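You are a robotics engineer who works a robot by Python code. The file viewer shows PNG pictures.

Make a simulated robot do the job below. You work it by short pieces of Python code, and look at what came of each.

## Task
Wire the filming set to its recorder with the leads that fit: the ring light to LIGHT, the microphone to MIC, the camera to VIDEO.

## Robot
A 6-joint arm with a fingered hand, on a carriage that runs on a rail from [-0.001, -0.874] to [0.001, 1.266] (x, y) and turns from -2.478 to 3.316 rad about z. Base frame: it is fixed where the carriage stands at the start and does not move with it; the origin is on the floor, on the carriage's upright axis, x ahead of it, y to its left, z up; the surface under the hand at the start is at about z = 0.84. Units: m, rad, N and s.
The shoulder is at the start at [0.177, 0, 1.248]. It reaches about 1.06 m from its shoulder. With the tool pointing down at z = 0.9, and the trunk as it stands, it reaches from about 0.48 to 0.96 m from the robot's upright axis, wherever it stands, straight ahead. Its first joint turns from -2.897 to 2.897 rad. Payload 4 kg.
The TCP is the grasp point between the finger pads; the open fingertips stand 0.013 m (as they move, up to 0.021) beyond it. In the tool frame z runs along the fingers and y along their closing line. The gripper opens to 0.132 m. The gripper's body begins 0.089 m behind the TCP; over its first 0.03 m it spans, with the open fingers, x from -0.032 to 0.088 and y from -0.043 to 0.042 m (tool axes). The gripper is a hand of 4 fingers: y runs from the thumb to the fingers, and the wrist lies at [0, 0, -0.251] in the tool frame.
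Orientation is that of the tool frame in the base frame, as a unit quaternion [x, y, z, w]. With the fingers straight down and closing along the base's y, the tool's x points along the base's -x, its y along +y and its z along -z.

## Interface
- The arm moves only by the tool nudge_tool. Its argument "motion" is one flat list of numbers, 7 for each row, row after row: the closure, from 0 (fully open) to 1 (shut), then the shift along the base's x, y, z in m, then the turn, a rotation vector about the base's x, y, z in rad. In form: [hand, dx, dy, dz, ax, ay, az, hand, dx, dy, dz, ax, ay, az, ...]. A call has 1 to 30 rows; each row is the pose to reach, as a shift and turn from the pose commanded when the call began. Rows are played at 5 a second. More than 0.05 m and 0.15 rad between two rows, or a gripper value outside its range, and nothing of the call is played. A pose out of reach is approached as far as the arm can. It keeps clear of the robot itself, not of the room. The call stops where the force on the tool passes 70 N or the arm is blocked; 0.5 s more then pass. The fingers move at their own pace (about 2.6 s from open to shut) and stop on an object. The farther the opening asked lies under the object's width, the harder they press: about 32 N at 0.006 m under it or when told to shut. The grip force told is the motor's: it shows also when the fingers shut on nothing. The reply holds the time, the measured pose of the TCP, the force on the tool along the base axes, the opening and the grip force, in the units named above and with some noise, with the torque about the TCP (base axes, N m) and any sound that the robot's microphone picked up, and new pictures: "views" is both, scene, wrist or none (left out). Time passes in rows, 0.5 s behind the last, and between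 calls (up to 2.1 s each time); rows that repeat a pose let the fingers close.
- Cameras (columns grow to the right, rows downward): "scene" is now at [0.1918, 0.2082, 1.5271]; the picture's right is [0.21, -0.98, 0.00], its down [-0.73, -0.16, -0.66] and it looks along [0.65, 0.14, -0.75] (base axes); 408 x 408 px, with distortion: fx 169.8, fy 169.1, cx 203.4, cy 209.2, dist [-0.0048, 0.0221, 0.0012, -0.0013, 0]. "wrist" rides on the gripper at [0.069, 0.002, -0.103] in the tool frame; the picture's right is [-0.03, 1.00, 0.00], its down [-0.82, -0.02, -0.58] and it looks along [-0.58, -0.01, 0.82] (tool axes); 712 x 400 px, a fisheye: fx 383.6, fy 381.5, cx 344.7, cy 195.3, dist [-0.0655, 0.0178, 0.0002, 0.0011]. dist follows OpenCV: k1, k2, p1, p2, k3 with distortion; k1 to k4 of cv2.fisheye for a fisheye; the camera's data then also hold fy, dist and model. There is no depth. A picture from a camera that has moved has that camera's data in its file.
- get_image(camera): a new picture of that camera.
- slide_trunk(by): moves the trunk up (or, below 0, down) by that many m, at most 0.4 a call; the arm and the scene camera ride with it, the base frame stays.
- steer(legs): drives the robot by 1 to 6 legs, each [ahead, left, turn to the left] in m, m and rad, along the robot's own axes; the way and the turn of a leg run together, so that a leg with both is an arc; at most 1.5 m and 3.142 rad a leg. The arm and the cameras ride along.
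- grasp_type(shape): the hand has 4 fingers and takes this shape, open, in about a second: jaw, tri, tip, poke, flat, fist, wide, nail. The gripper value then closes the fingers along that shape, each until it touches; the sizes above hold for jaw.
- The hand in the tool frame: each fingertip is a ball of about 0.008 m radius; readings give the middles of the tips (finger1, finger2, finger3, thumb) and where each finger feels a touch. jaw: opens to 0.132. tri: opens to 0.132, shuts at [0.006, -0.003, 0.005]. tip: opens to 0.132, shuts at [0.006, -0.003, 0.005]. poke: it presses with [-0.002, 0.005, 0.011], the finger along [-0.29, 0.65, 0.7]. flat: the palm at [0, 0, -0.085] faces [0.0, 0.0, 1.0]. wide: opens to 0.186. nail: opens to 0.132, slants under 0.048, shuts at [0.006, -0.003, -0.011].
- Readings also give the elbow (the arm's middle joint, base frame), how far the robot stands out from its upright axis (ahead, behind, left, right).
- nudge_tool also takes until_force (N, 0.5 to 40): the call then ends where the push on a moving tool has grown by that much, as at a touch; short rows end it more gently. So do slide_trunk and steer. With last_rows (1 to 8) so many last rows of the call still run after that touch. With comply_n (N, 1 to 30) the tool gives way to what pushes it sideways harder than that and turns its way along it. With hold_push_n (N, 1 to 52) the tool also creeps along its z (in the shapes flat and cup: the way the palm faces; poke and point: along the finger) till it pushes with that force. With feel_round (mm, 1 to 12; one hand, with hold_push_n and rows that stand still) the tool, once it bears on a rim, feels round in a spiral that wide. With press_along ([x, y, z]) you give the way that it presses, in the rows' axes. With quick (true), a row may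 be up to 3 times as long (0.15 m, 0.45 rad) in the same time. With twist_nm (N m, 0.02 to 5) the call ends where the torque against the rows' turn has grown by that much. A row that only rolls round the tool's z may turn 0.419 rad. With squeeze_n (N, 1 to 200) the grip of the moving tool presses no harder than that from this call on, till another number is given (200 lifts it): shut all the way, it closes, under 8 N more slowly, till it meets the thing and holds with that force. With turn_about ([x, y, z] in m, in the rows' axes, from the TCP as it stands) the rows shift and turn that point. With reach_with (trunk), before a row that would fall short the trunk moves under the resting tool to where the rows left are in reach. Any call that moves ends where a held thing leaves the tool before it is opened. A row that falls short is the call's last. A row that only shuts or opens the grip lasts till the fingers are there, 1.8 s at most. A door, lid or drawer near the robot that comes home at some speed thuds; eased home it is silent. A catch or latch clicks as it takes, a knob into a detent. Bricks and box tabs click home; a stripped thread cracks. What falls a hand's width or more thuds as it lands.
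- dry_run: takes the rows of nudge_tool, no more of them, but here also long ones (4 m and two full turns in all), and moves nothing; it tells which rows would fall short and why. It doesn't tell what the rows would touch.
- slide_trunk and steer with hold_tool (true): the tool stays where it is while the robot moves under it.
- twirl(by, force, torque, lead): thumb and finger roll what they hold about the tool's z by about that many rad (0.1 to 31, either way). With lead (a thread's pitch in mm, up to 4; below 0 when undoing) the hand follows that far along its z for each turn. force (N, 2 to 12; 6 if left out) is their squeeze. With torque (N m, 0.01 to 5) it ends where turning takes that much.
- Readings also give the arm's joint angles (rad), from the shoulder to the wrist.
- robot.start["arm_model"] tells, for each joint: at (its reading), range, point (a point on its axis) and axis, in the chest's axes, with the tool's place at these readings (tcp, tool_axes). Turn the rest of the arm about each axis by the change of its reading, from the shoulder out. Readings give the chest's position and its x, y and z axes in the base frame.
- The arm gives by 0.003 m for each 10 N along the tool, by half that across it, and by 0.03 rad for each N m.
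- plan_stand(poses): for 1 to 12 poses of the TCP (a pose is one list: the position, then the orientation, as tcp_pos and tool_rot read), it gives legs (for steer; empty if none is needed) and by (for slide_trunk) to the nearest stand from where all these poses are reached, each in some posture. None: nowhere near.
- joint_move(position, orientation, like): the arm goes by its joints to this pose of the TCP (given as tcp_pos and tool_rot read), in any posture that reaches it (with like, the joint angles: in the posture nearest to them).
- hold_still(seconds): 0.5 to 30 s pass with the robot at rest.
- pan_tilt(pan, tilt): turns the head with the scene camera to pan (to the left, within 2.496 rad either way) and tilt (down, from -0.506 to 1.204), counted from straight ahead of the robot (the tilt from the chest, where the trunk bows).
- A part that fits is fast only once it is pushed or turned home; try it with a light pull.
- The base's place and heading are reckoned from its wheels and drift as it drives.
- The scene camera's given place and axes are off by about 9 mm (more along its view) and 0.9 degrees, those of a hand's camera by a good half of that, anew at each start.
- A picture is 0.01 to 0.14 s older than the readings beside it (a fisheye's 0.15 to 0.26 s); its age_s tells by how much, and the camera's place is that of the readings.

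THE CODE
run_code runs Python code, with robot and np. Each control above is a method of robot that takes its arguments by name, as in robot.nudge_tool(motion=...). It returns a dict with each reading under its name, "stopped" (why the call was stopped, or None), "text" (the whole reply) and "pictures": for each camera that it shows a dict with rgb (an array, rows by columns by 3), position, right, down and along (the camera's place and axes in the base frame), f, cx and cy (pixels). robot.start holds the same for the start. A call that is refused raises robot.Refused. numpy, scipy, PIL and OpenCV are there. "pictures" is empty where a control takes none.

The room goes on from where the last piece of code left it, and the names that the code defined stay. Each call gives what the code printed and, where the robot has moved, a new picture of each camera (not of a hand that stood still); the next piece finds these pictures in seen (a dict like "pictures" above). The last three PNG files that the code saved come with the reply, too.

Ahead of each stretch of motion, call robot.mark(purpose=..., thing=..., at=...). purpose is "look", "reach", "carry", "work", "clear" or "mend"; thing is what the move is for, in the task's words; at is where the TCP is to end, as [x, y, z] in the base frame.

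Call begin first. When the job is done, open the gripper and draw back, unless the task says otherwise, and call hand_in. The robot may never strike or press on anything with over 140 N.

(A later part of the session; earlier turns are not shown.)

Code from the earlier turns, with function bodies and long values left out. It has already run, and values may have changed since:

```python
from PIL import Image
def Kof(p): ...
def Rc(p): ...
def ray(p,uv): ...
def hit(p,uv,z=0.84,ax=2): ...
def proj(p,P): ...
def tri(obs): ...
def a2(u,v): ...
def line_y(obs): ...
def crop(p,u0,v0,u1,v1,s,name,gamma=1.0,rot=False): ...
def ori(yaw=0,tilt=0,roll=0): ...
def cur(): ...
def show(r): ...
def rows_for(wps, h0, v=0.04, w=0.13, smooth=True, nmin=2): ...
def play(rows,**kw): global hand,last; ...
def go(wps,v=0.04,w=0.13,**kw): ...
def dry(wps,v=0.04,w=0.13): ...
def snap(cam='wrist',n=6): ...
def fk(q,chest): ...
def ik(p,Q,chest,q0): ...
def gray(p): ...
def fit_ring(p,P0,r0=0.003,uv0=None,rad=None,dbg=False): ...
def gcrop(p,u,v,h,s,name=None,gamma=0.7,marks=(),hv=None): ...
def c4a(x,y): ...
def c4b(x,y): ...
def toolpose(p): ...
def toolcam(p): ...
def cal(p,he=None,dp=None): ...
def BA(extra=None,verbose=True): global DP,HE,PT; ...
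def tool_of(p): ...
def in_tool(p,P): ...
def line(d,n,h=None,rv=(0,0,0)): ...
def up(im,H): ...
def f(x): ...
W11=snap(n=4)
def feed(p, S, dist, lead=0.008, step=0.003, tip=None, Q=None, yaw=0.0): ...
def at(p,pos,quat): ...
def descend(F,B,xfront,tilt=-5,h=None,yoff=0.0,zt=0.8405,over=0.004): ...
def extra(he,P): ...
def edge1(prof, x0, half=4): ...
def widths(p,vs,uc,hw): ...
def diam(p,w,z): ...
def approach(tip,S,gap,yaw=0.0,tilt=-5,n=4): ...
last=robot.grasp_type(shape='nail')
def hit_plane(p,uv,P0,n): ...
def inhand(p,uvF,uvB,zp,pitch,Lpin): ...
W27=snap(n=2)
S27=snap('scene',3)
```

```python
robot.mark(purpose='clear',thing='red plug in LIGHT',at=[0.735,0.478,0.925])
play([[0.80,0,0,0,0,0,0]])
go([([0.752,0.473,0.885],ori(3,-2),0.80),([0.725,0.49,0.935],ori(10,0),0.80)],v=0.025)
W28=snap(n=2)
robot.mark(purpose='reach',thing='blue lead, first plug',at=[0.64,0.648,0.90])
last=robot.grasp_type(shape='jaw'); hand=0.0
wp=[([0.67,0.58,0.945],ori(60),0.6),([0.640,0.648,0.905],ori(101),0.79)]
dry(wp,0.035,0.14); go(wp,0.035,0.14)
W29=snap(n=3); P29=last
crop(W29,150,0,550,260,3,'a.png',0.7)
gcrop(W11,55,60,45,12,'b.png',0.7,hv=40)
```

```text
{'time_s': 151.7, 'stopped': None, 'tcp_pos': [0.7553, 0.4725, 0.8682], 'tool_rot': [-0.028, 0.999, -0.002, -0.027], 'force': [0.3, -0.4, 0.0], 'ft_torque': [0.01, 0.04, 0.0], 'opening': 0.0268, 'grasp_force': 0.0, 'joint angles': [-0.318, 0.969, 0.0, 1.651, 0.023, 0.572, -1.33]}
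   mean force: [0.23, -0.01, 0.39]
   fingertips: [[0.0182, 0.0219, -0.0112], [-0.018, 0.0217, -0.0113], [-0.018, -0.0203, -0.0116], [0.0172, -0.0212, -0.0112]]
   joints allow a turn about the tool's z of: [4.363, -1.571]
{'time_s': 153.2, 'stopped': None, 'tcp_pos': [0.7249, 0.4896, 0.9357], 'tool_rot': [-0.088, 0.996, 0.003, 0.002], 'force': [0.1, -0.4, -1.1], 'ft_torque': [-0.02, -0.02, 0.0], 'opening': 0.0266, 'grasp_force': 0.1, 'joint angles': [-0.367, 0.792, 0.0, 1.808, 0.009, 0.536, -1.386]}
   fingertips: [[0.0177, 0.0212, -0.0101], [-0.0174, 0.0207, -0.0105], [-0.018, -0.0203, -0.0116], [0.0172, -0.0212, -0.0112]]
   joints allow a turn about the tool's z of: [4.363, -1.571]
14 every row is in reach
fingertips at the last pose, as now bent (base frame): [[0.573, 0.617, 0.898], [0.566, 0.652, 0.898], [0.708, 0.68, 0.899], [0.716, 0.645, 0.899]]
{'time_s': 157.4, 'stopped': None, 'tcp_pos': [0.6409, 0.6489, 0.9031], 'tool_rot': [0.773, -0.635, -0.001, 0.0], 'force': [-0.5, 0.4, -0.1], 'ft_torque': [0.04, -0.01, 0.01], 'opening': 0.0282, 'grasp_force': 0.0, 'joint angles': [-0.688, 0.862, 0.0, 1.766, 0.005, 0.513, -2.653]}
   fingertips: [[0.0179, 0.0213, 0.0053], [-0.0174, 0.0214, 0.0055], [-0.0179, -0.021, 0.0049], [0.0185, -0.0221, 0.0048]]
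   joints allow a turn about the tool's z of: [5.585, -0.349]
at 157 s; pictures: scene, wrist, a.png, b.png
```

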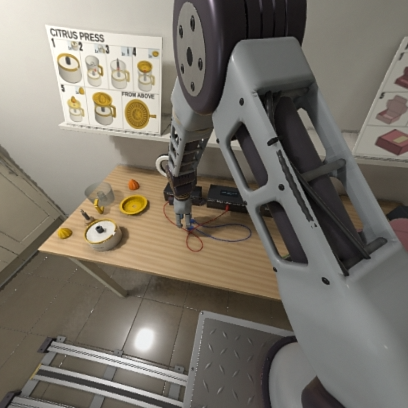

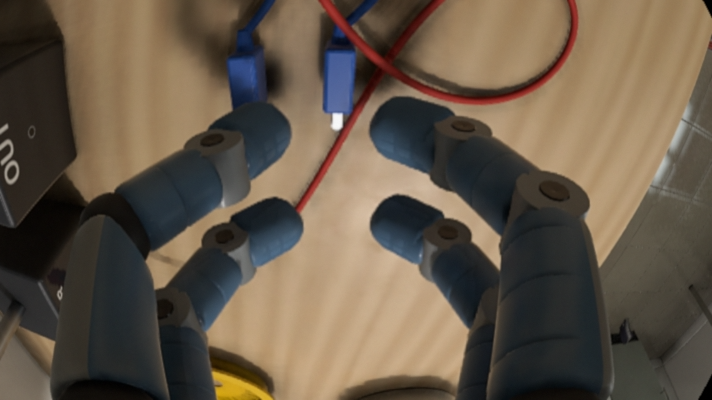

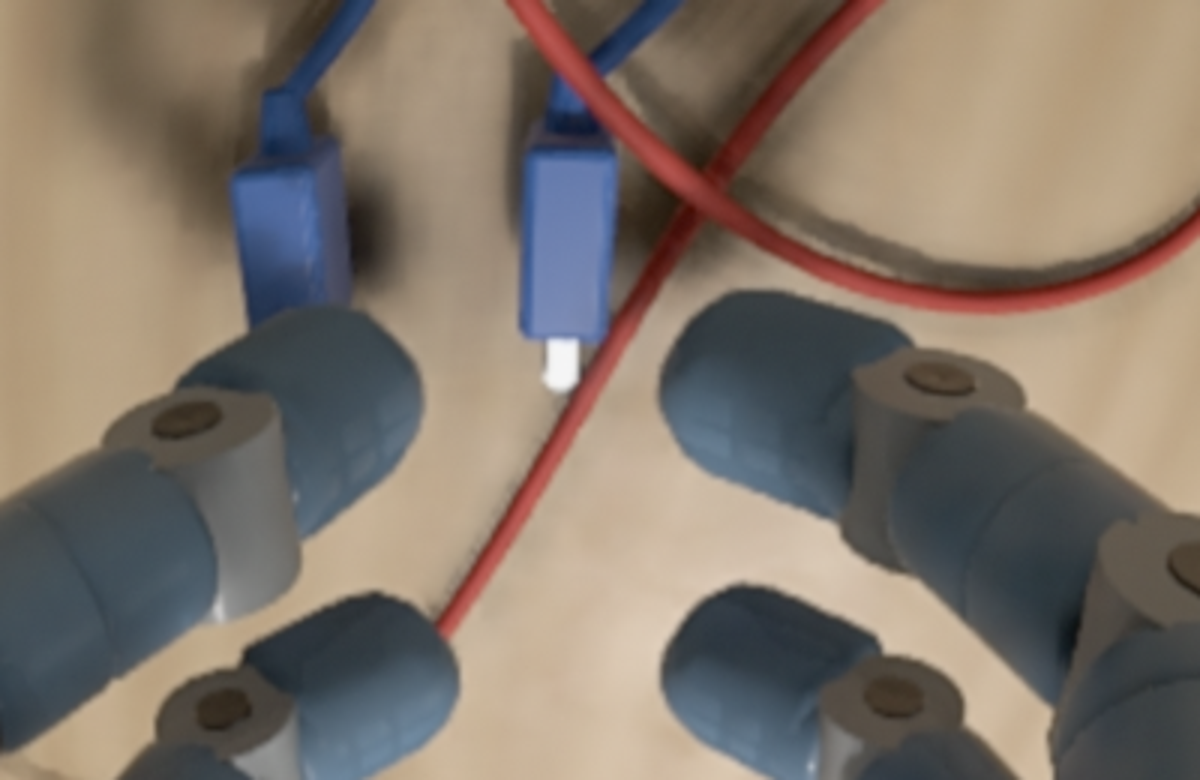

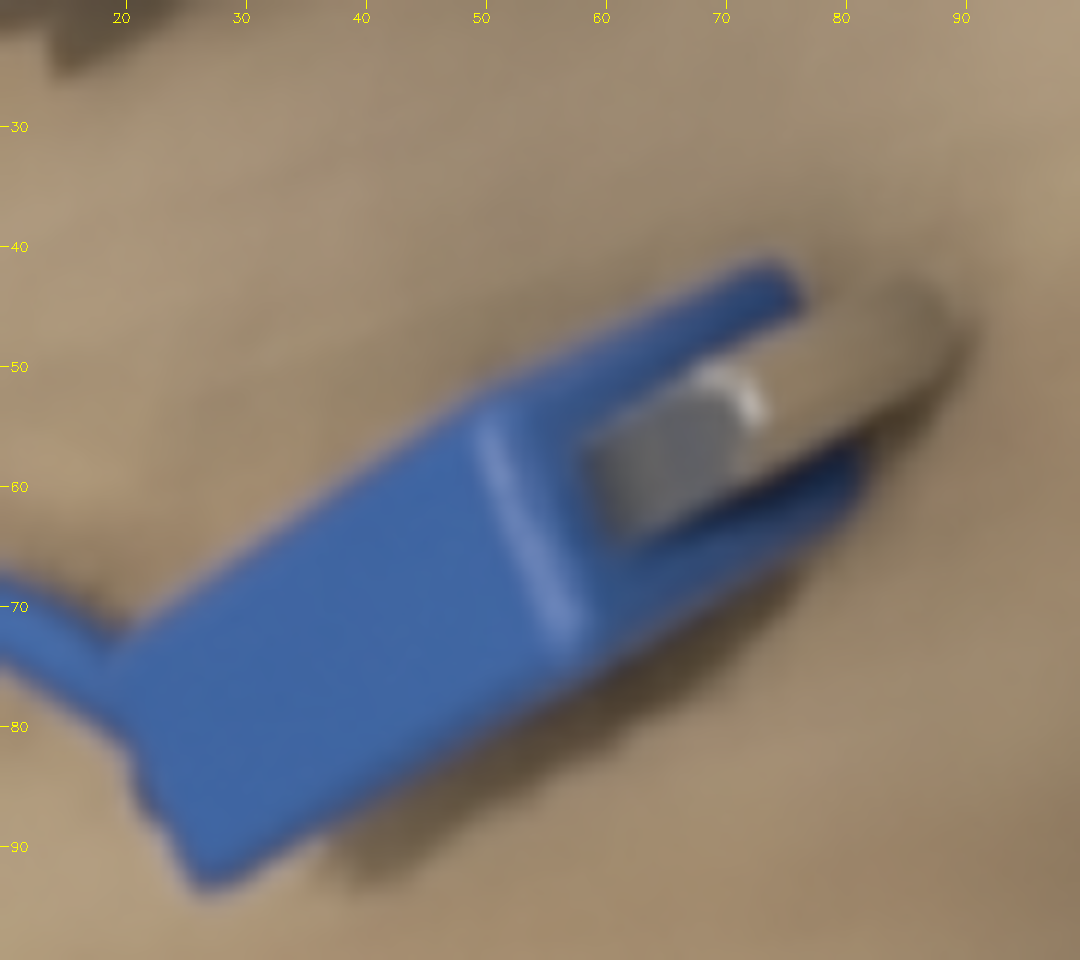

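```python
c=cal(at(W29,P29['tcp_pos'],P29['tool_rot']))
F=hit(c,(338,112.5),0.860);B=hit(c,(340,50),0.860);ax=(F-B)/np.linalg.norm(F-B);yaw=np.degrees(np.arctan2(ax[1],ax[0]));print(F,B,np.linalg.norm(F-B),yaw)
Qn=ori(yaw); G=F-0.008*ax+0.018*ax; G[2]=0.8595; print(G)
robot.mark(purpose='reach',thing='blue lead, first plug',at=list(G))
go([(G+[0,0,0.022],Qn,0.83),(G,Qn,0.83)],v=0.009,until_force=3)
Wd=snap(n=1); gcrop(Wd,338,130,100,5,'a.png',0.7)
```

```text
[0.6419 0.6404 0.86  ] [0.6455 0.6145 0.86  ] 0.026155939941568725 97.99475666102367
[0.6405 0.6503 0.8595]
{'time_s': 159.6, 'stopped': None, 'tcp_pos': [0.6399, 0.6496, 0.8609], 'tool_rot': [0.754, -0.657, 0.0, -0.002], 'force': [0.3, -0.6, 0.1], 'ft_torque': [-0.03, -0.02, 0.01], 'opening': 0.0224, 'grasp_force': 0.0, 'joint angles': [-0.691, 0.946, 0.0, 1.747, -0.002, 0.445, -2.587]}
   fingertips: [[0.018, 0.019, 0.0053], [-0.0184, 0.0193, 0.005], [-0.0177, -0.0187, 0.0056], [0.0177, -0.0197, 0.0052]]
   joints allow a turn about the tool's z of: [5.585, -0.349]
at 160 s; pictures: scene, wrist, a.png
```

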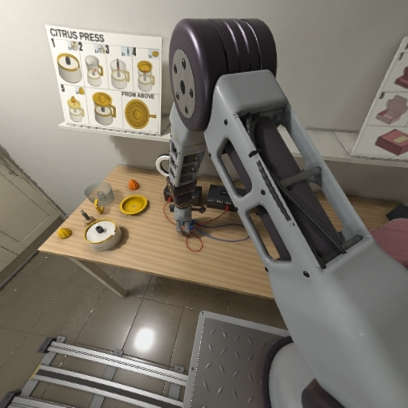

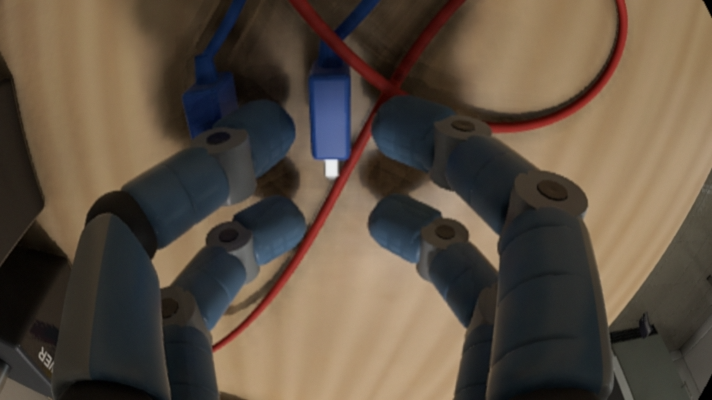

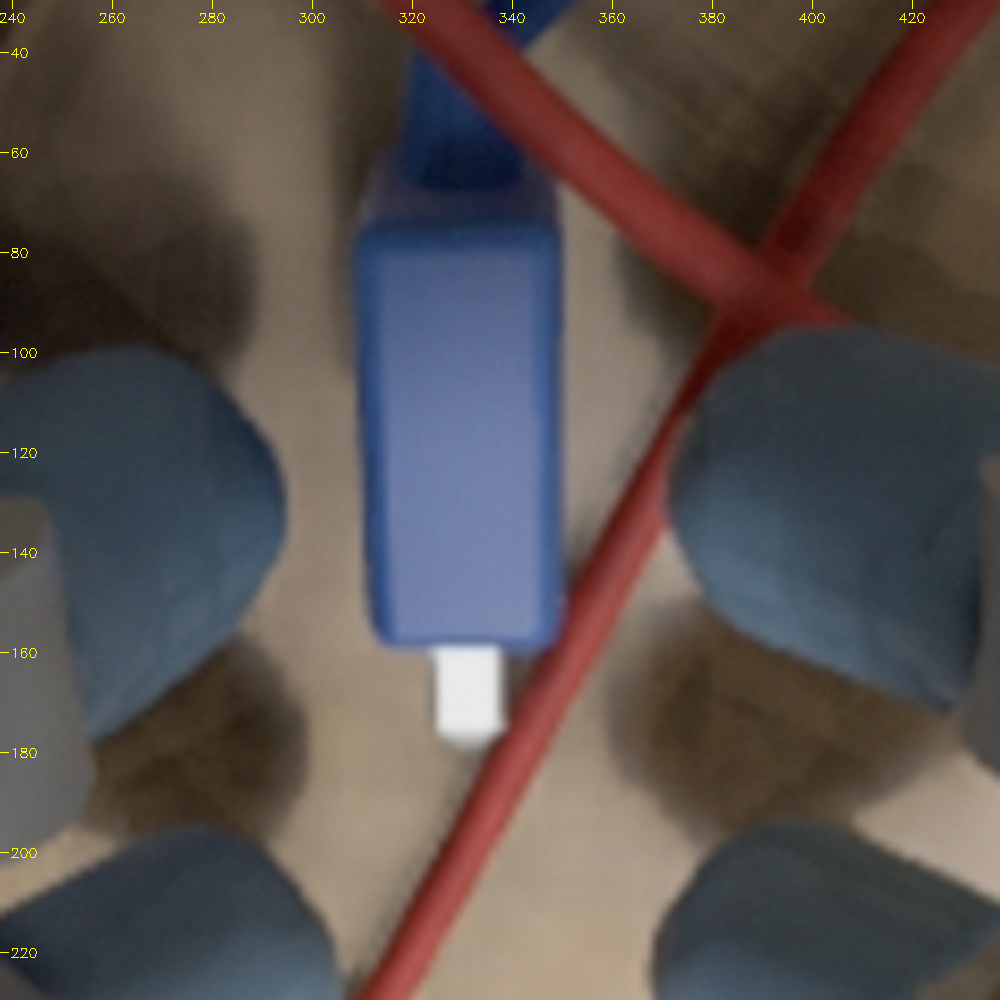

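```python
play([[0.86,0,0,-0.002,0,0,0],[1,0,0,-0.002,0,0,0],[1,0,0,-0.002,0,0,0]])
assert last['grasp_force']>15 and 'touch' in last
robot.mark(purpose='carry',thing='blue lead, first plug',at=[0.72,0.28,0.86])
play([[1,0,0,0.005,0,0,0],[1,0,0.004,0.015,0,0,0],[1,0,0.012,0.032,0,0,0],[1,-0.002,0.022,0.055,0,0,0],[1,-0.004,0.032,0.08,0,0,0]])
Sx=snap('scene',2); gcrop(Sx,205,215,60,9,'a.png',0.8,hv=50)
```

```text
{'time_s': 161.3, 'stopped': None, 'tcp_pos': [0.6397, 0.6504, 0.8589], 'tool_rot': [0.754, -0.657, 0.0, -0.002], 'force': [-0.1, -0.4, 0.1], 'ft_torque': [-0.01, -0.02, -0.04], 'opening': 0.0066, 'grasp_force': 32.1, 'joint angles': [-0.691, 0.949, 0.0, 1.747, -0.002, 0.442, -2.587]}
   mean force: [0.26, 0.13, 0.16]
   fingertips: [[0.0185, 0.0113, 0.004], [-0.0185, 0.0063, 0.0031], [-0.0182, -0.0045, 0.0045], [0.0183, -0.0114, 0.0041]]
   touch: [[0.0178, 0.005, 0.0046], -, -, [0.0175, -0.0057, 0.0041]]
   joints allow a turn about the tool's z of: [5.585, -0.349]
{'time_s': 162.8, 'stopped': None, 'tcp_pos': [0.6365, 0.6831, 0.9402], 'tool_rot': [0.754, -0.657, 0.0, -0.002], 'force': [0.0, -0.4, -0.1], 'ft_torque': [0.01, -0.02, 0.04], 'opening': 0.0076, 'grasp_force': 32.4, 'joint angles': [-0.738, 0.822, 0.0, 1.714, -0.002, 0.602, -2.538]}
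   fingertips: [[0.0185, 0.0113, 0.004], [-0.0179, 0.0053, 0.0031], [-0.0187, -0.0037, 0.0048], [0.0179, -0.0104, 0.0035]]
   touch: [[0.018, 0.0071, 0.0041], -, -, [0.0171, -0.0059, 0.0045]]
   joints allow a turn about the tool's z of: [5.411, -0.349]
at 163 s; pictures: scene, wrist, a.png
```

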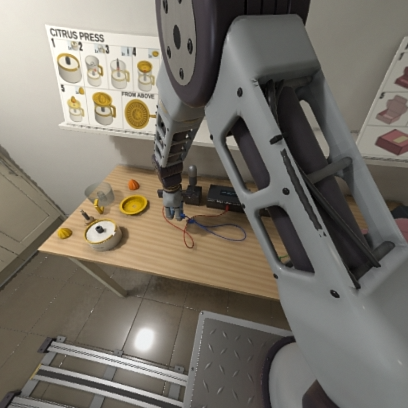

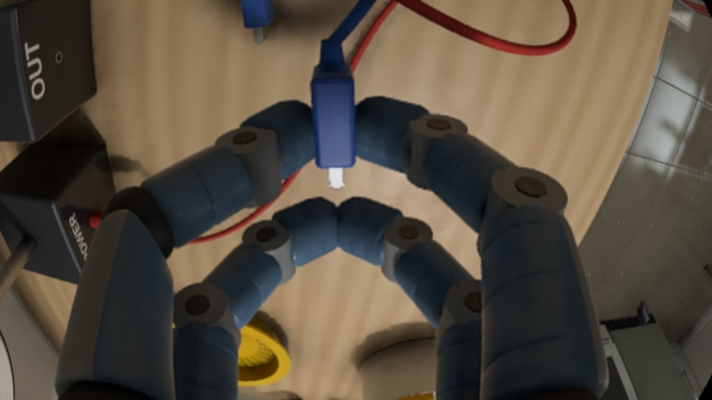

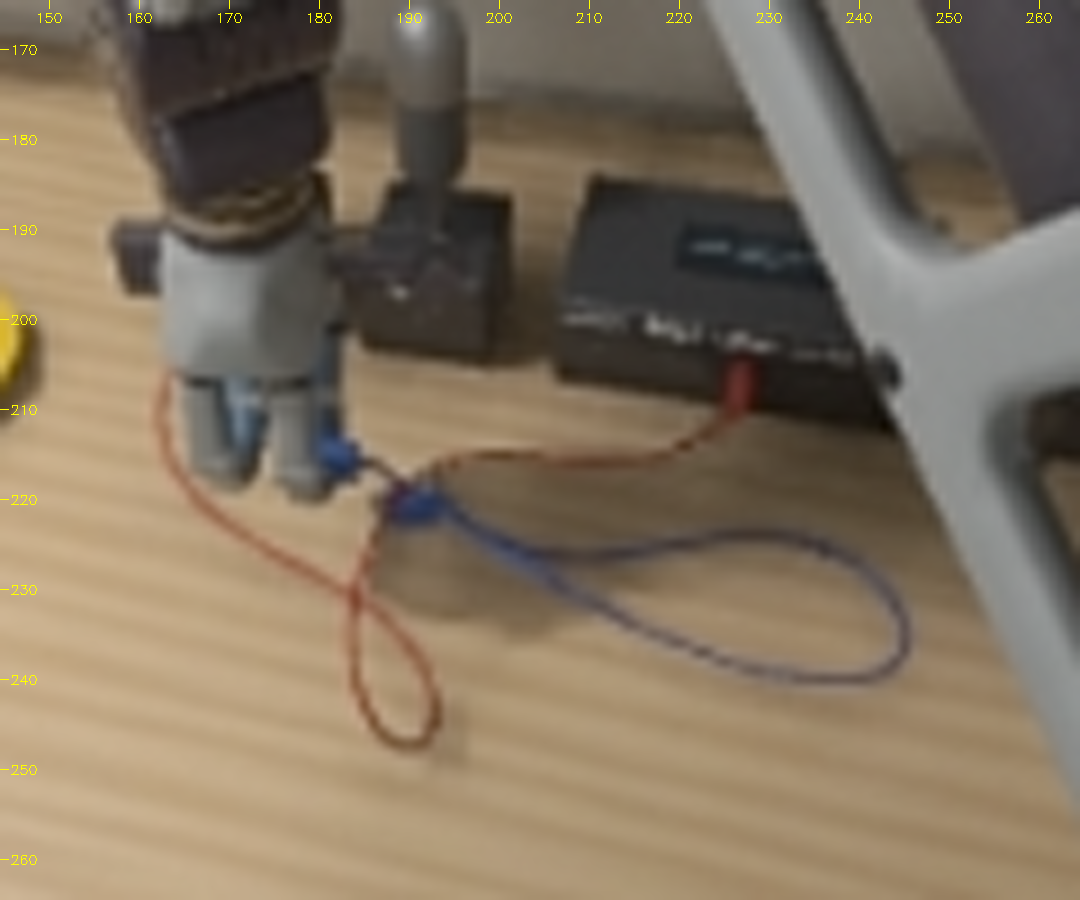

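```python
go([([0.625,0.735,1.12],ori(98),1)],v=0.035)
Sx=snap('scene',2); gcrop(Sx,195,200,60,9,'a.png',0.8,hv=60)
```

```text
{'time_s': 165.0, 'stopped': None, 'tcp_pos': [0.624, 0.7354, 1.1184], 'tool_rot': [0.753, -0.658, 0.002, 0.002], 'force': [-0.5, -0.5, -0.6], 'ft_torque': [0.02, 0.01, -0.03], 'opening': 0.0076, 'grasp_force': 32.2, 'joint angles': [-0.815, 0.614, 0.0, 1.532, -0.005, 0.998, -2.461]}
   fingertips: [[0.0185, 0.0113, 0.004], [-0.0179, 0.0053, 0.0031], [-0.0187, -0.0037, 0.0048], [0.0179, -0.0104, 0.0035]]
   touch: [[0.0172, 0.0058, 0.0043], -, -, [0.0181, -0.0045, 0.004]]
   joints allow a turn about the tool's z of: [5.411, -0.524]
at 166 s; pictures: scene, wrist, a.png
```

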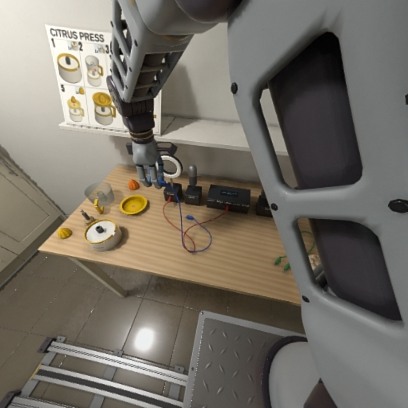

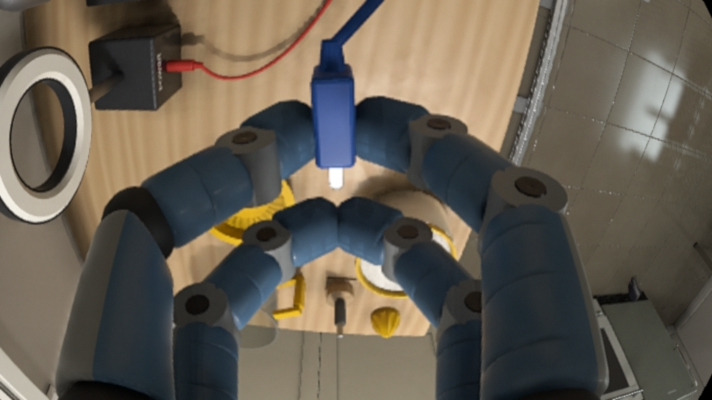

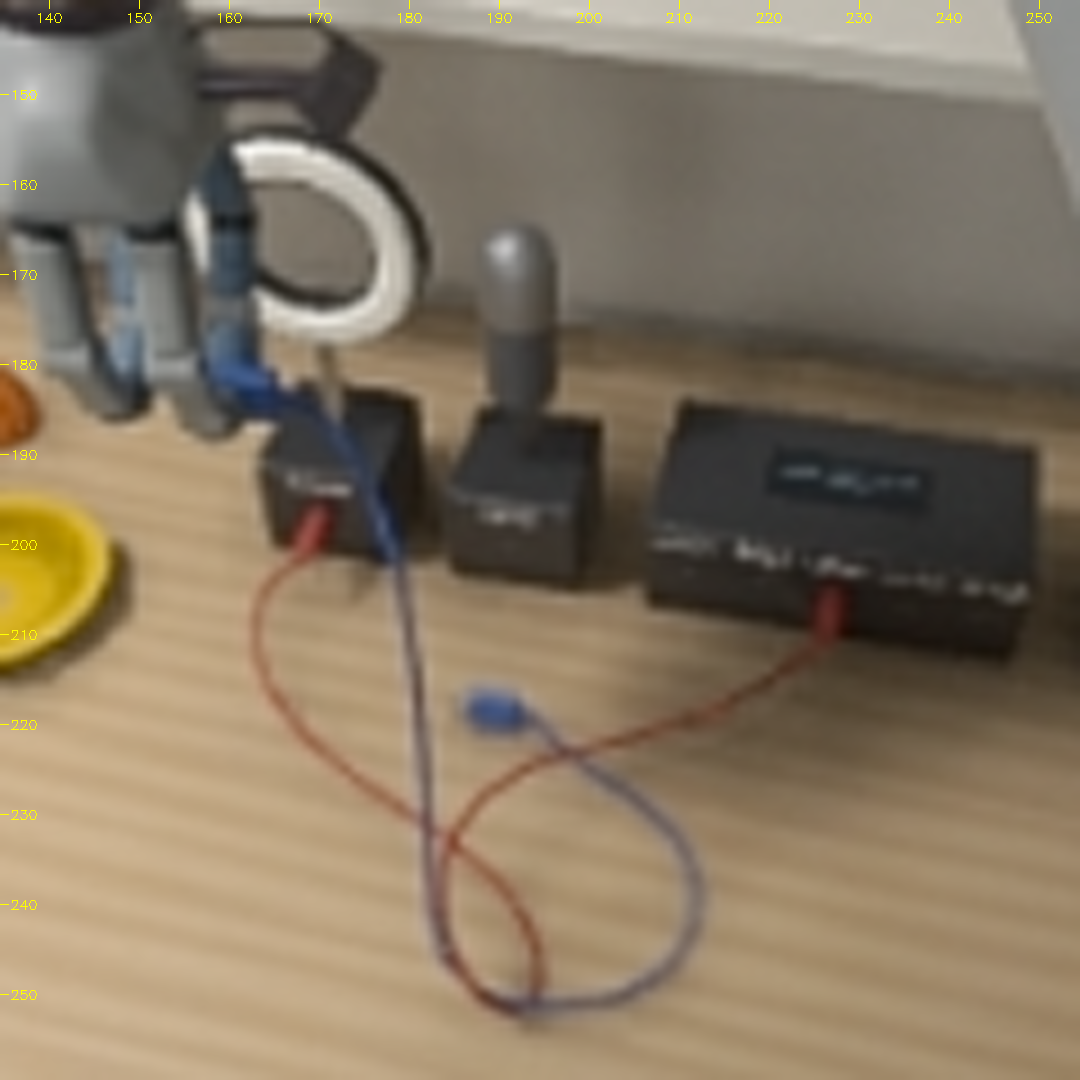

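```python
wp=[([0.68,0.735,1.265],ori(85),1)]
go(wp,v=0.035)
Sx=snap('scene',2); gcrop(Sx,195,195,65,8,'a.png',0.8,hv=65)
```

```text
{'time_s': 170.5, 'stopped': None, 'tcp_pos': [0.6817, 0.7328, 1.2646], 'tool_rot': [-0.677, 0.736, 0.0, -0.001], 'force': [-0.5, 0.1, -0.7], 'ft_torque': [-0.04, 0.01, -0.05], 'opening': 0.0077, 'grasp_force': 31.8, 'joint angles': [-0.749, 0.611, 0.0, 1.134, 0.0, 1.396, -2.309]}
   fingertips: [[0.0185, 0.0113, 0.004], [-0.0179, 0.0053, 0.0031], [-0.0187, -0.0037, 0.0048], [0.0179, -0.0104, 0.0035]]
   touch: [[0.0183, 0.0058, 0.0041], -, -, [0.0177, -0.0063, 0.0042]]
   joints allow a turn about the tool's z of: [5.236, -0.698]
at 171 s; pictures: scene, wrist, a.png
```

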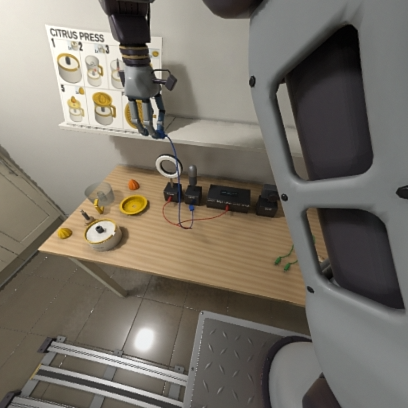

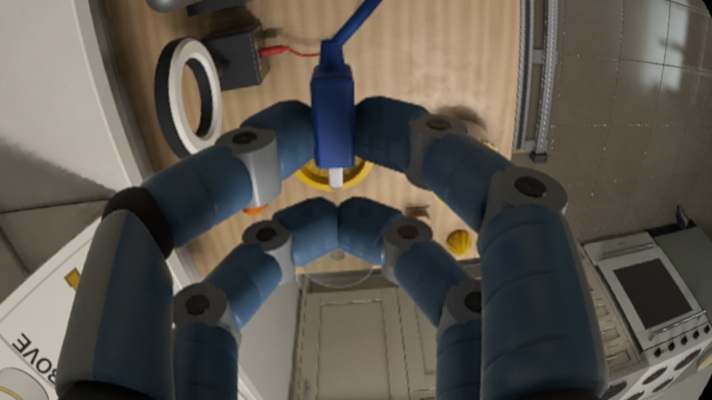

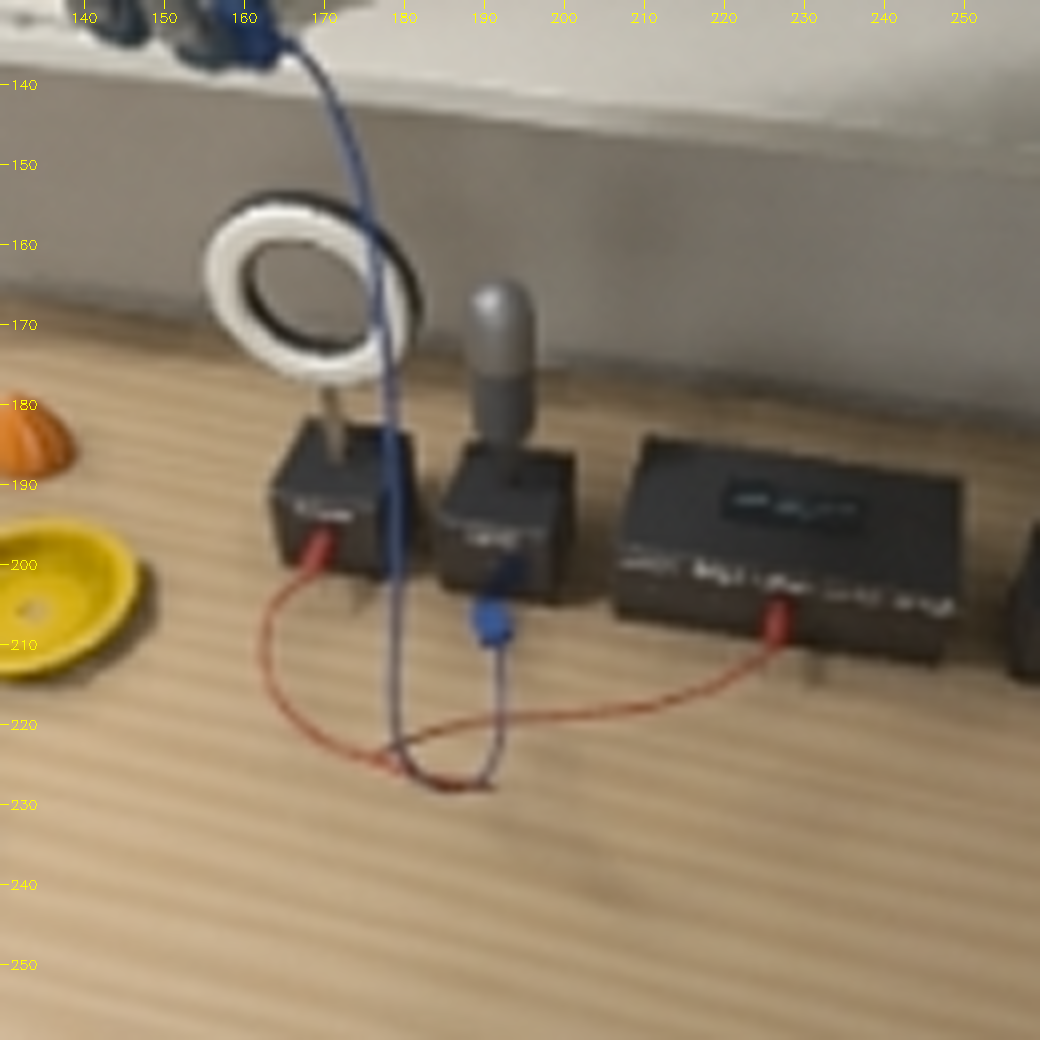

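```python
ch=np.array(last['chest position'])
for P in ([0.62,0.64,1.45],[0.60,0.60,1.50]): print(ik(np.array(P),ori(60),ch,last['joint angles'])[0])
wp=[([0.65,0.68,1.37],ori(72),1),([0.62,0.63,1.46],ori(60),1)]
dry(wp,0.025); go(wp,v=0.025)
Sx=snap('scene',2); gcrop(Sx,195,195,65,8,'a.png',0.8,hv=65)
```

```text
[-0.702   0.3406  0.      1.0788  0.0001  1.7222 -1.9161]
[-0.667   0.2677  0.      1.0463  0.0001  1.8277 -1.951 ]
12 every row is in reach
fingertips at the last pose, as now bent (base frame): [[0.6, 0.621, 1.457], [0.624, 0.649, 1.458], [0.631, 0.644, 1.457], [0.619, 0.61, 1.457]]
{'time_s': 173.7, 'stopped': None, 'tcp_pos': [0.6194, 0.6298, 1.4616], 'tool_rot': [-0.503, 0.864, -0.001, -0.001], 'force': [0.6, 0.3, -1.4], 'ft_torque': [0.01, -0.04, 0.0], 'opening': 0.0077, 'grasp_force': 31.8, 'joint angles': [-0.689, 0.332, 0.0, 1.059, 0.0, 1.751, -1.934]}
   fingertips: [[0.0185, 0.0113, 0.004], [-0.0179, 0.0053, 0.0031], [-0.0187, -0.0037, 0.0048], [0.0179, -0.0104, 0.0035]]
   touch: [[0.0178, 0.0062, 0.0044], -, -, [0.0183, -0.0067, 0.0041]]
   joints allow a turn about the tool's z of: [4.887, -1.047]
at 175 s; pictures: scene, wrist, a.png
```

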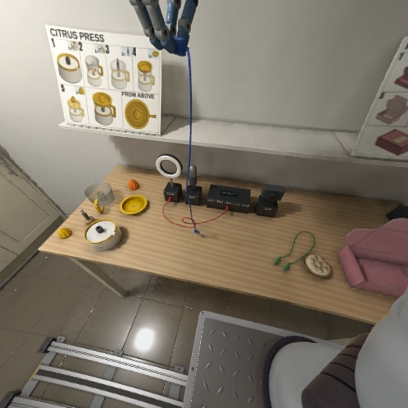

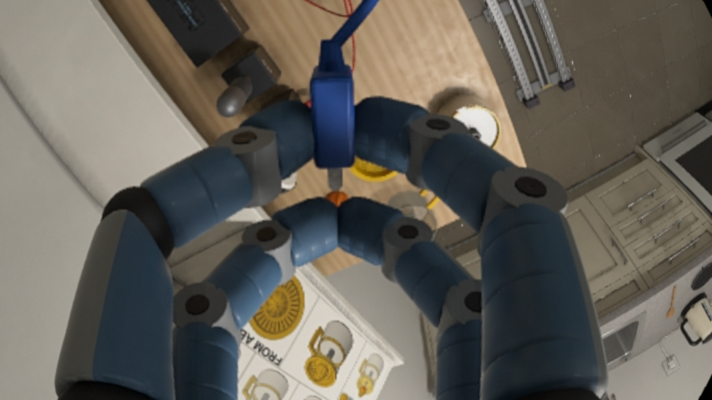

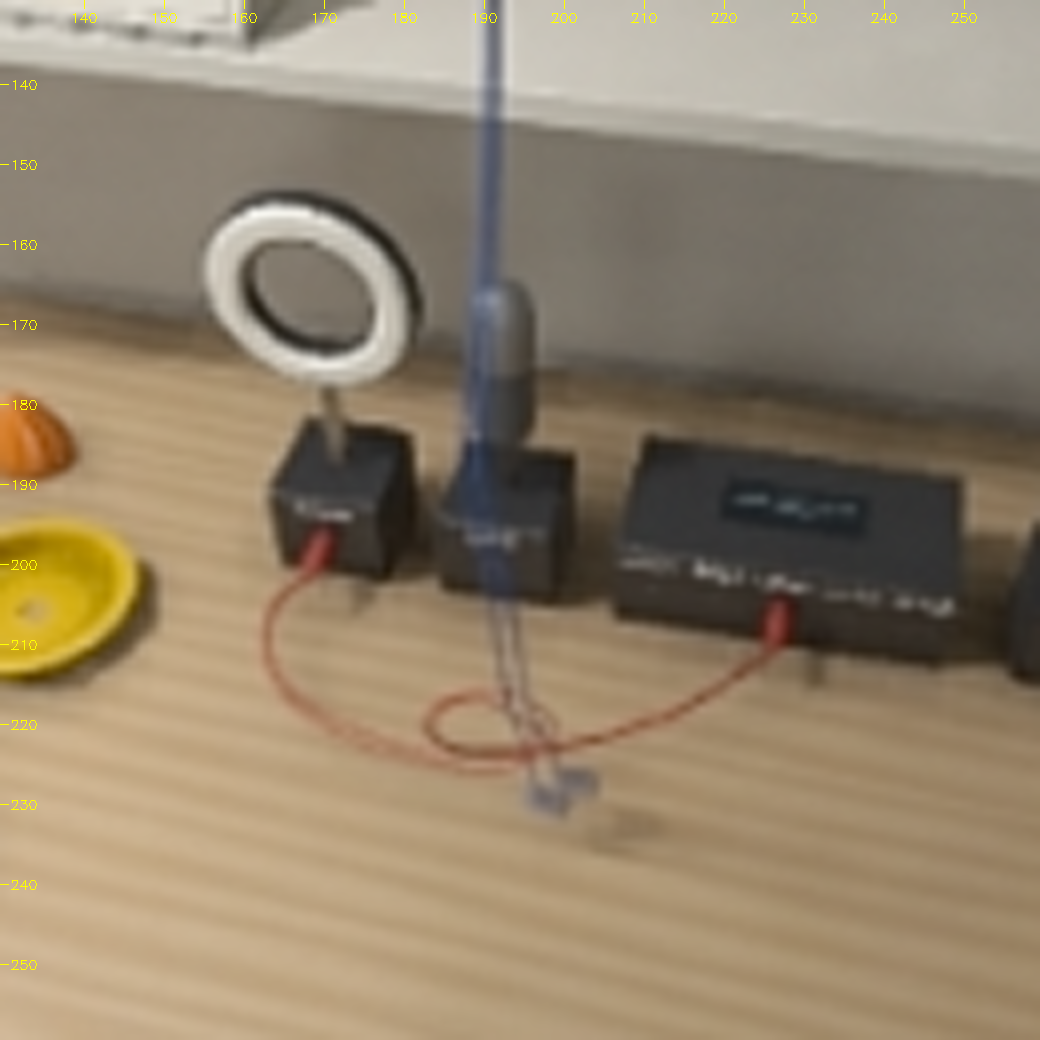

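```python
ims=[]
for i in range(4):
    Sx=robot.get_image(camera='scene')['pictures']['scene']; ims.append(gcrop(Sx,195,218,30,9,None,0.9,hv=24))
Image.fromarray(np.vstack([np.hstack(ims[:2]),np.hstack(ims[2:])])).save('a.png')
Wx=robot.get_image(camera='wrist')['pictures']['wrist']; gcrop(Wx,335,40,60,9,'b.png',0.8,hv=40)
```

```text
at 180 s; pictures: a.png, b.png
```

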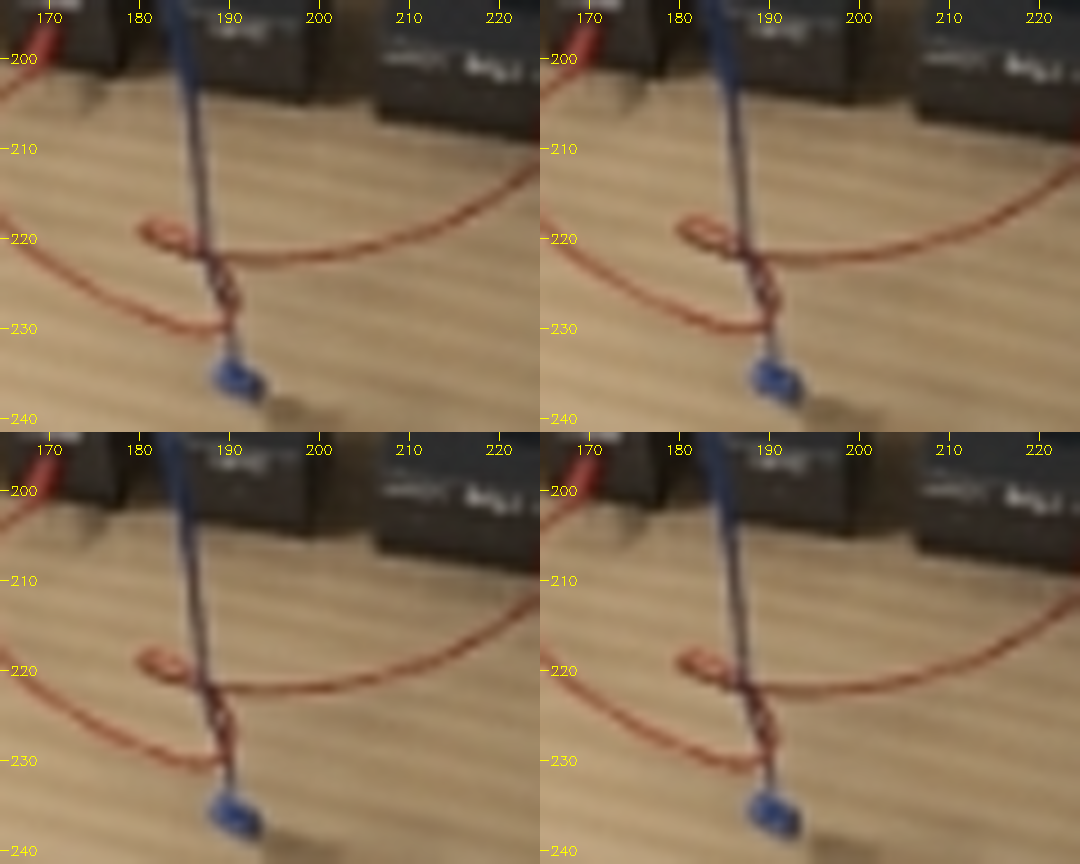

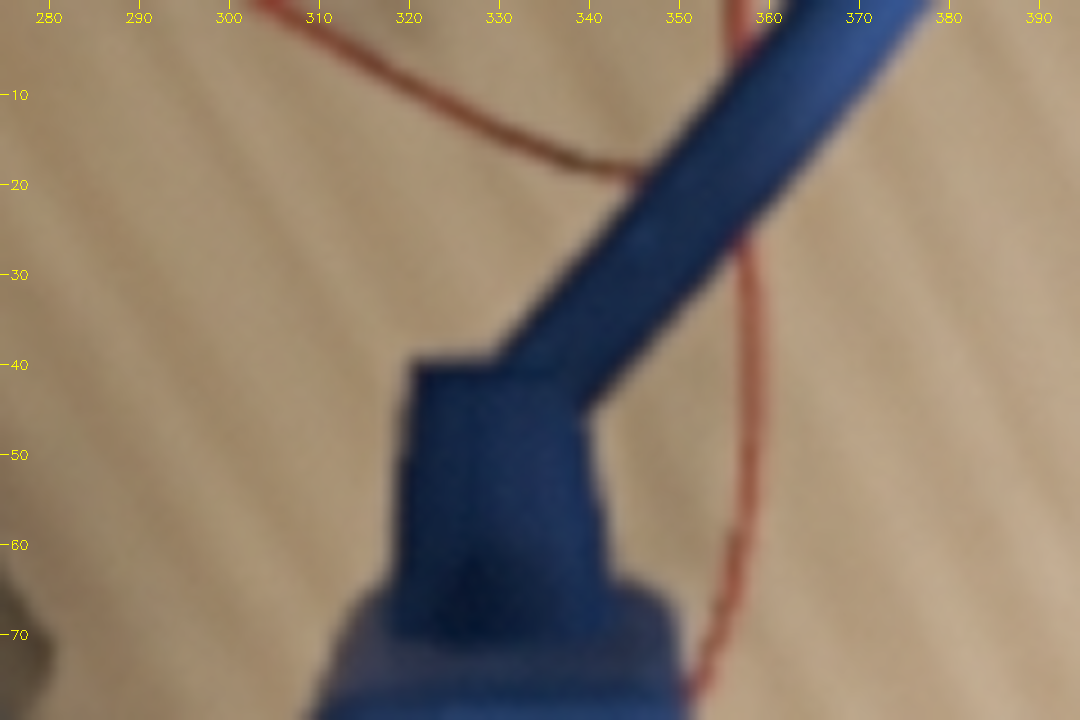

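```python
wp=[([0.62,0.62,1.57],ori(50,14),1)]
dry(wp,0.015); go(wp,v=0.015)
ims=[]
for i in range(2):
    Sx=robot.get_image(camera='scene')['pictures']['scene']; ims.append(gcrop(Sx,195,212,38,8,None,0.9,hv=35))
Image.fromarray(np.hstack(ims)).save('a.png')
```

```text
10 every row is in reach
fingertips at the last pose, as now bent (base frame): [[0.601, 0.615, 1.561], [0.627, 0.638, 1.571], [0.634, 0.632, 1.57], [0.616, 0.602, 1.561]]
{'time_s': 182.9, 'stopped': None, 'tcp_pos': [0.6199, 0.6203, 1.5697], 'tool_rot': [-0.416, 0.901, 0.053, 0.112], 'force': [-0.4, 0.7, -0.1], 'ft_torque': [0.02, 0.01, 0.02], 'opening': 0.0069, 'grasp_force': 31.8, 'joint angles': [-0.649, 0.264, 0.0, 0.871, 0.054, 1.766, -1.772]}
   fingertips: [[0.0174, 0.0094, 0.0034], [-0.0179, 0.0053, 0.0031], [-0.0187, -0.0037, 0.0048], [0.0179, -0.0104, 0.0035]]
   touch: [[0.0171, 0.0051, 0.0037], -, -, [0.0193, -0.0053, 0.0039]]
   joints allow a turn about the tool's z of: [4.712, -1.222]
at 184 s; pictures: scene, wrist, a.png
```

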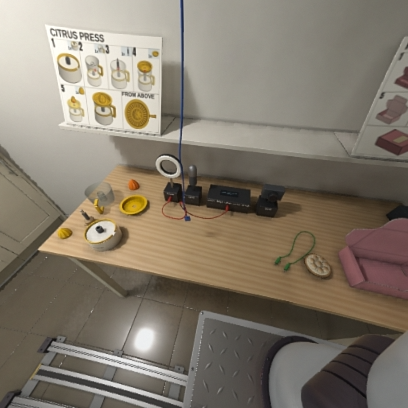

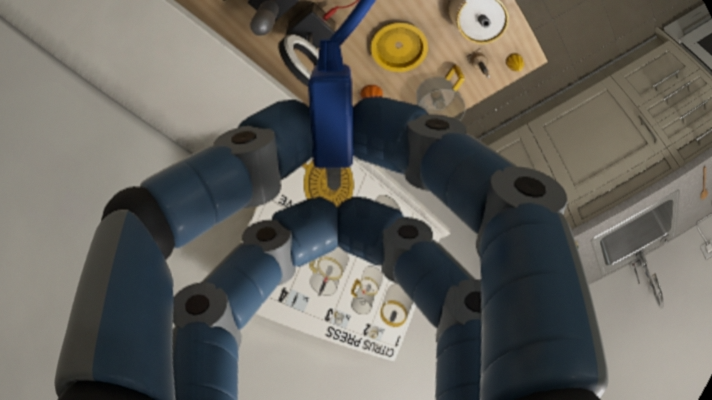

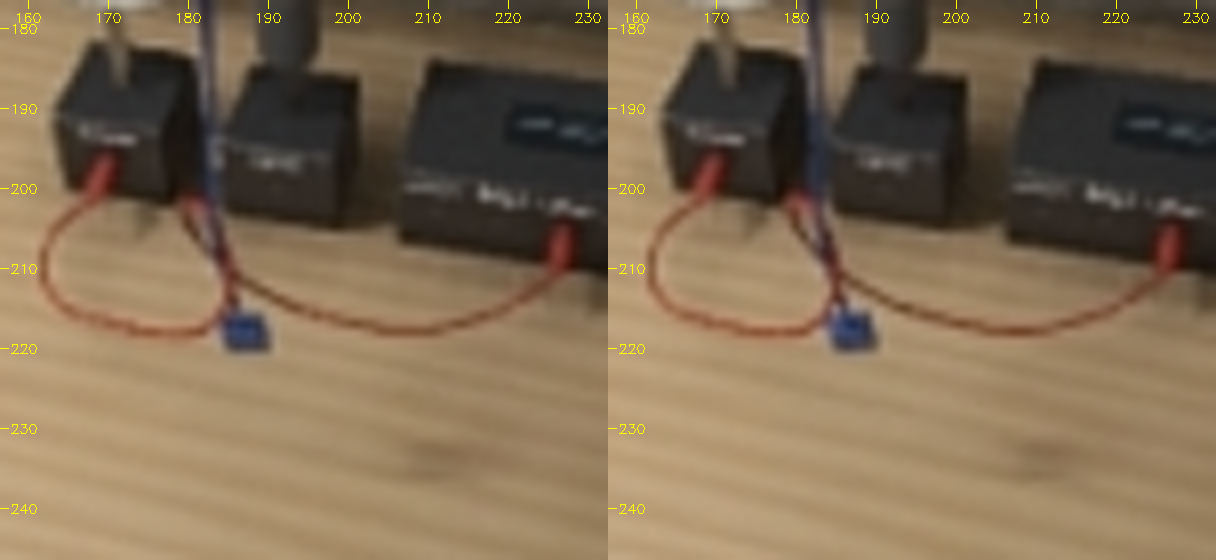

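```python
wp=[([0.615,0.61,1.665],ori(48,27),1)]
dry(wp,0.008); go(wp,v=0.008,until_force=1.8)
ims=[]
for i in range(2):
    Sx=robot.get_image(camera='scene')['pictures']['scene']; ims.append(gcrop(Sx,195,205,38,8,None,0.9,hv=40))
Image.fromarray(np.hstack(ims)).save('a.png')
```

```text
14 every row is in reach
fingertips at the last pose, as now bent (base frame): [[0.598, 0.607, 1.653], [0.622, 0.627, 1.67], [0.629, 0.621, 1.669], [0.613, 0.593, 1.653]]
{'time_s': 191.3, 'stopped': None, 'tcp_pos': [0.6144, 0.6104, 1.6639], 'tool_rot': [-0.396, 0.888, 0.094, 0.216], 'force': [-0.2, -0.3, 0.0], 'ft_torque': [0.01, 0.0, 0.03], 'opening': 0.0069, 'grasp_force': 32.0, 'joint angles': [-0.62, 0.25, 0.0, 0.639, 0.098, 1.787, -1.747]}
   fingertips: [[0.0174, 0.0094, 0.0034], [-0.0179, 0.0053, 0.0031], [-0.0187, -0.0037, 0.0048], [0.0179, -0.0104, 0.0035]]
   touch: [[0.018, 0.0058, 0.0043], -, -, [0.0176, -0.0056, 0.0039]]
   joints allow a turn about the tool's z of: [4.712, -1.222]
at 192 s; pictures: scene, wrist, a.png
```

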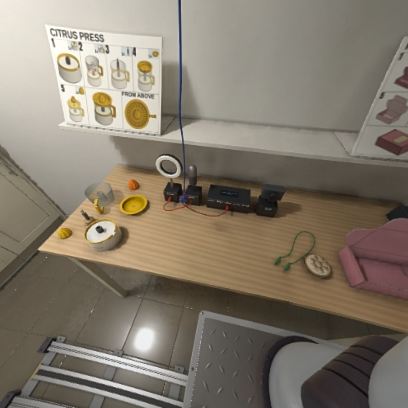

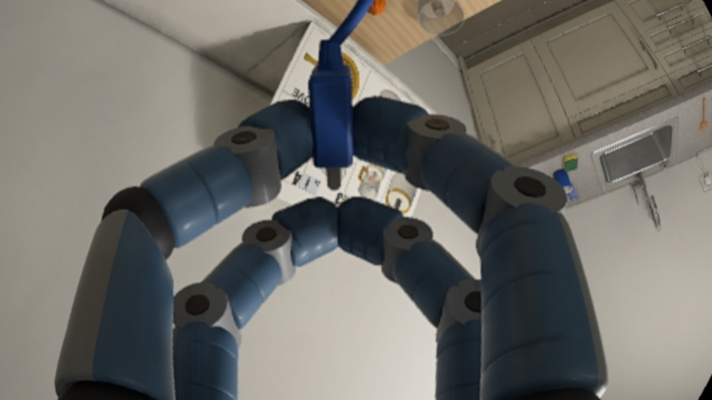

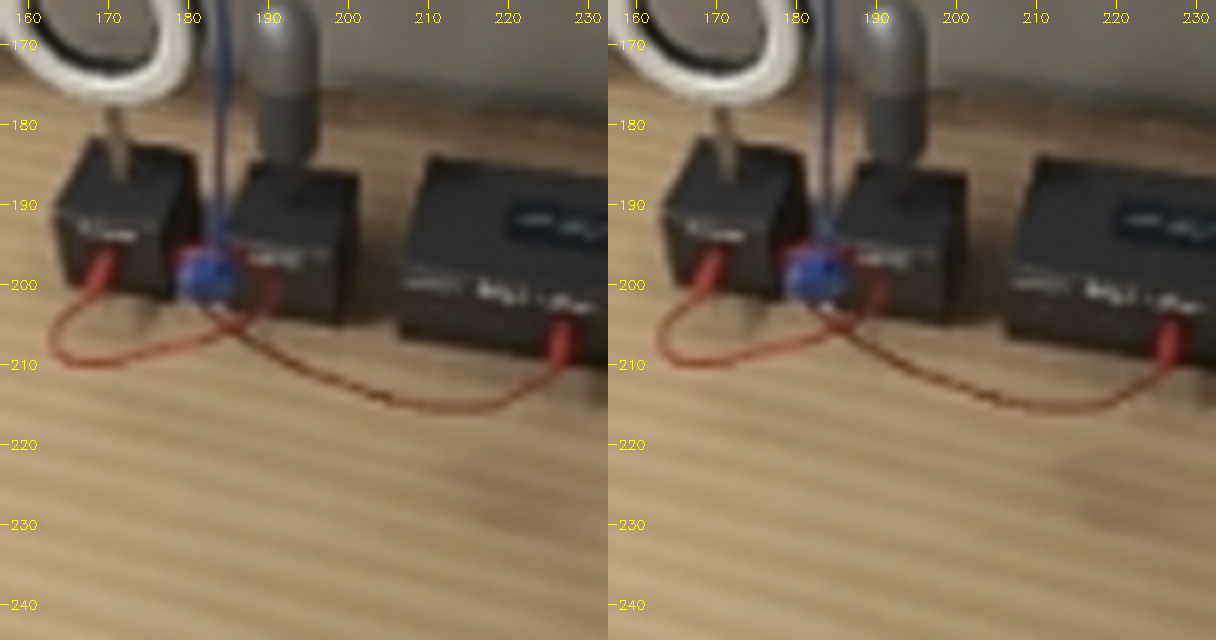

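```python
wp=[([0.555,0.575,1.705],ori(46,32),1)]
dry(wp,0.008); go(wp,v=0.008,until_force=1.8)
ims=[]
for i in range(2):
    Sx=robot.get_image(camera='scene')['pictures']['scene']; ims.append(gcrop(Sx,195,205,38,8,None,0.9,hv=40))
Image.fromarray(np.hstack(ims)).save('a.png')
```

```text
13 every row is in reach
fingertips at the last pose, as now bent (base frame): [[0.539, 0.573, 1.693], [0.563, 0.591, 1.713], [0.57, 0.585, 1.712], [0.553, 0.559, 1.693]]
{'time_s': 199.2, 'stopped': None, 'tcp_pos': [0.5548, 0.5762, 1.7062], 'tool_rot': [-0.375, 0.885, 0.109, 0.252], 'force': [-0.3, -0.2, -0.6], 'ft_torque': [-0.01, -0.01, -0.02], 'opening': 0.0069, 'grasp_force': 32.2, 'joint angles': [-0.637, 0.072, 0.0, 0.766, 0.091, 1.754, -1.695]}
   fingertips: [[0.0174, 0.0094, 0.0034], [-0.0179, 0.0053, 0.0031], [-0.0187, -0.0037, 0.0048], [0.0178, -0.0109, 0.0048]]
   touch: [[0.0185, 0.0058, 0.0033], -, -, [0.0177, -0.0064, 0.0039]]
   joints allow a turn about the tool's z of: [4.712, -1.222]
at 200 s; pictures: scene, wrist, a.png
```

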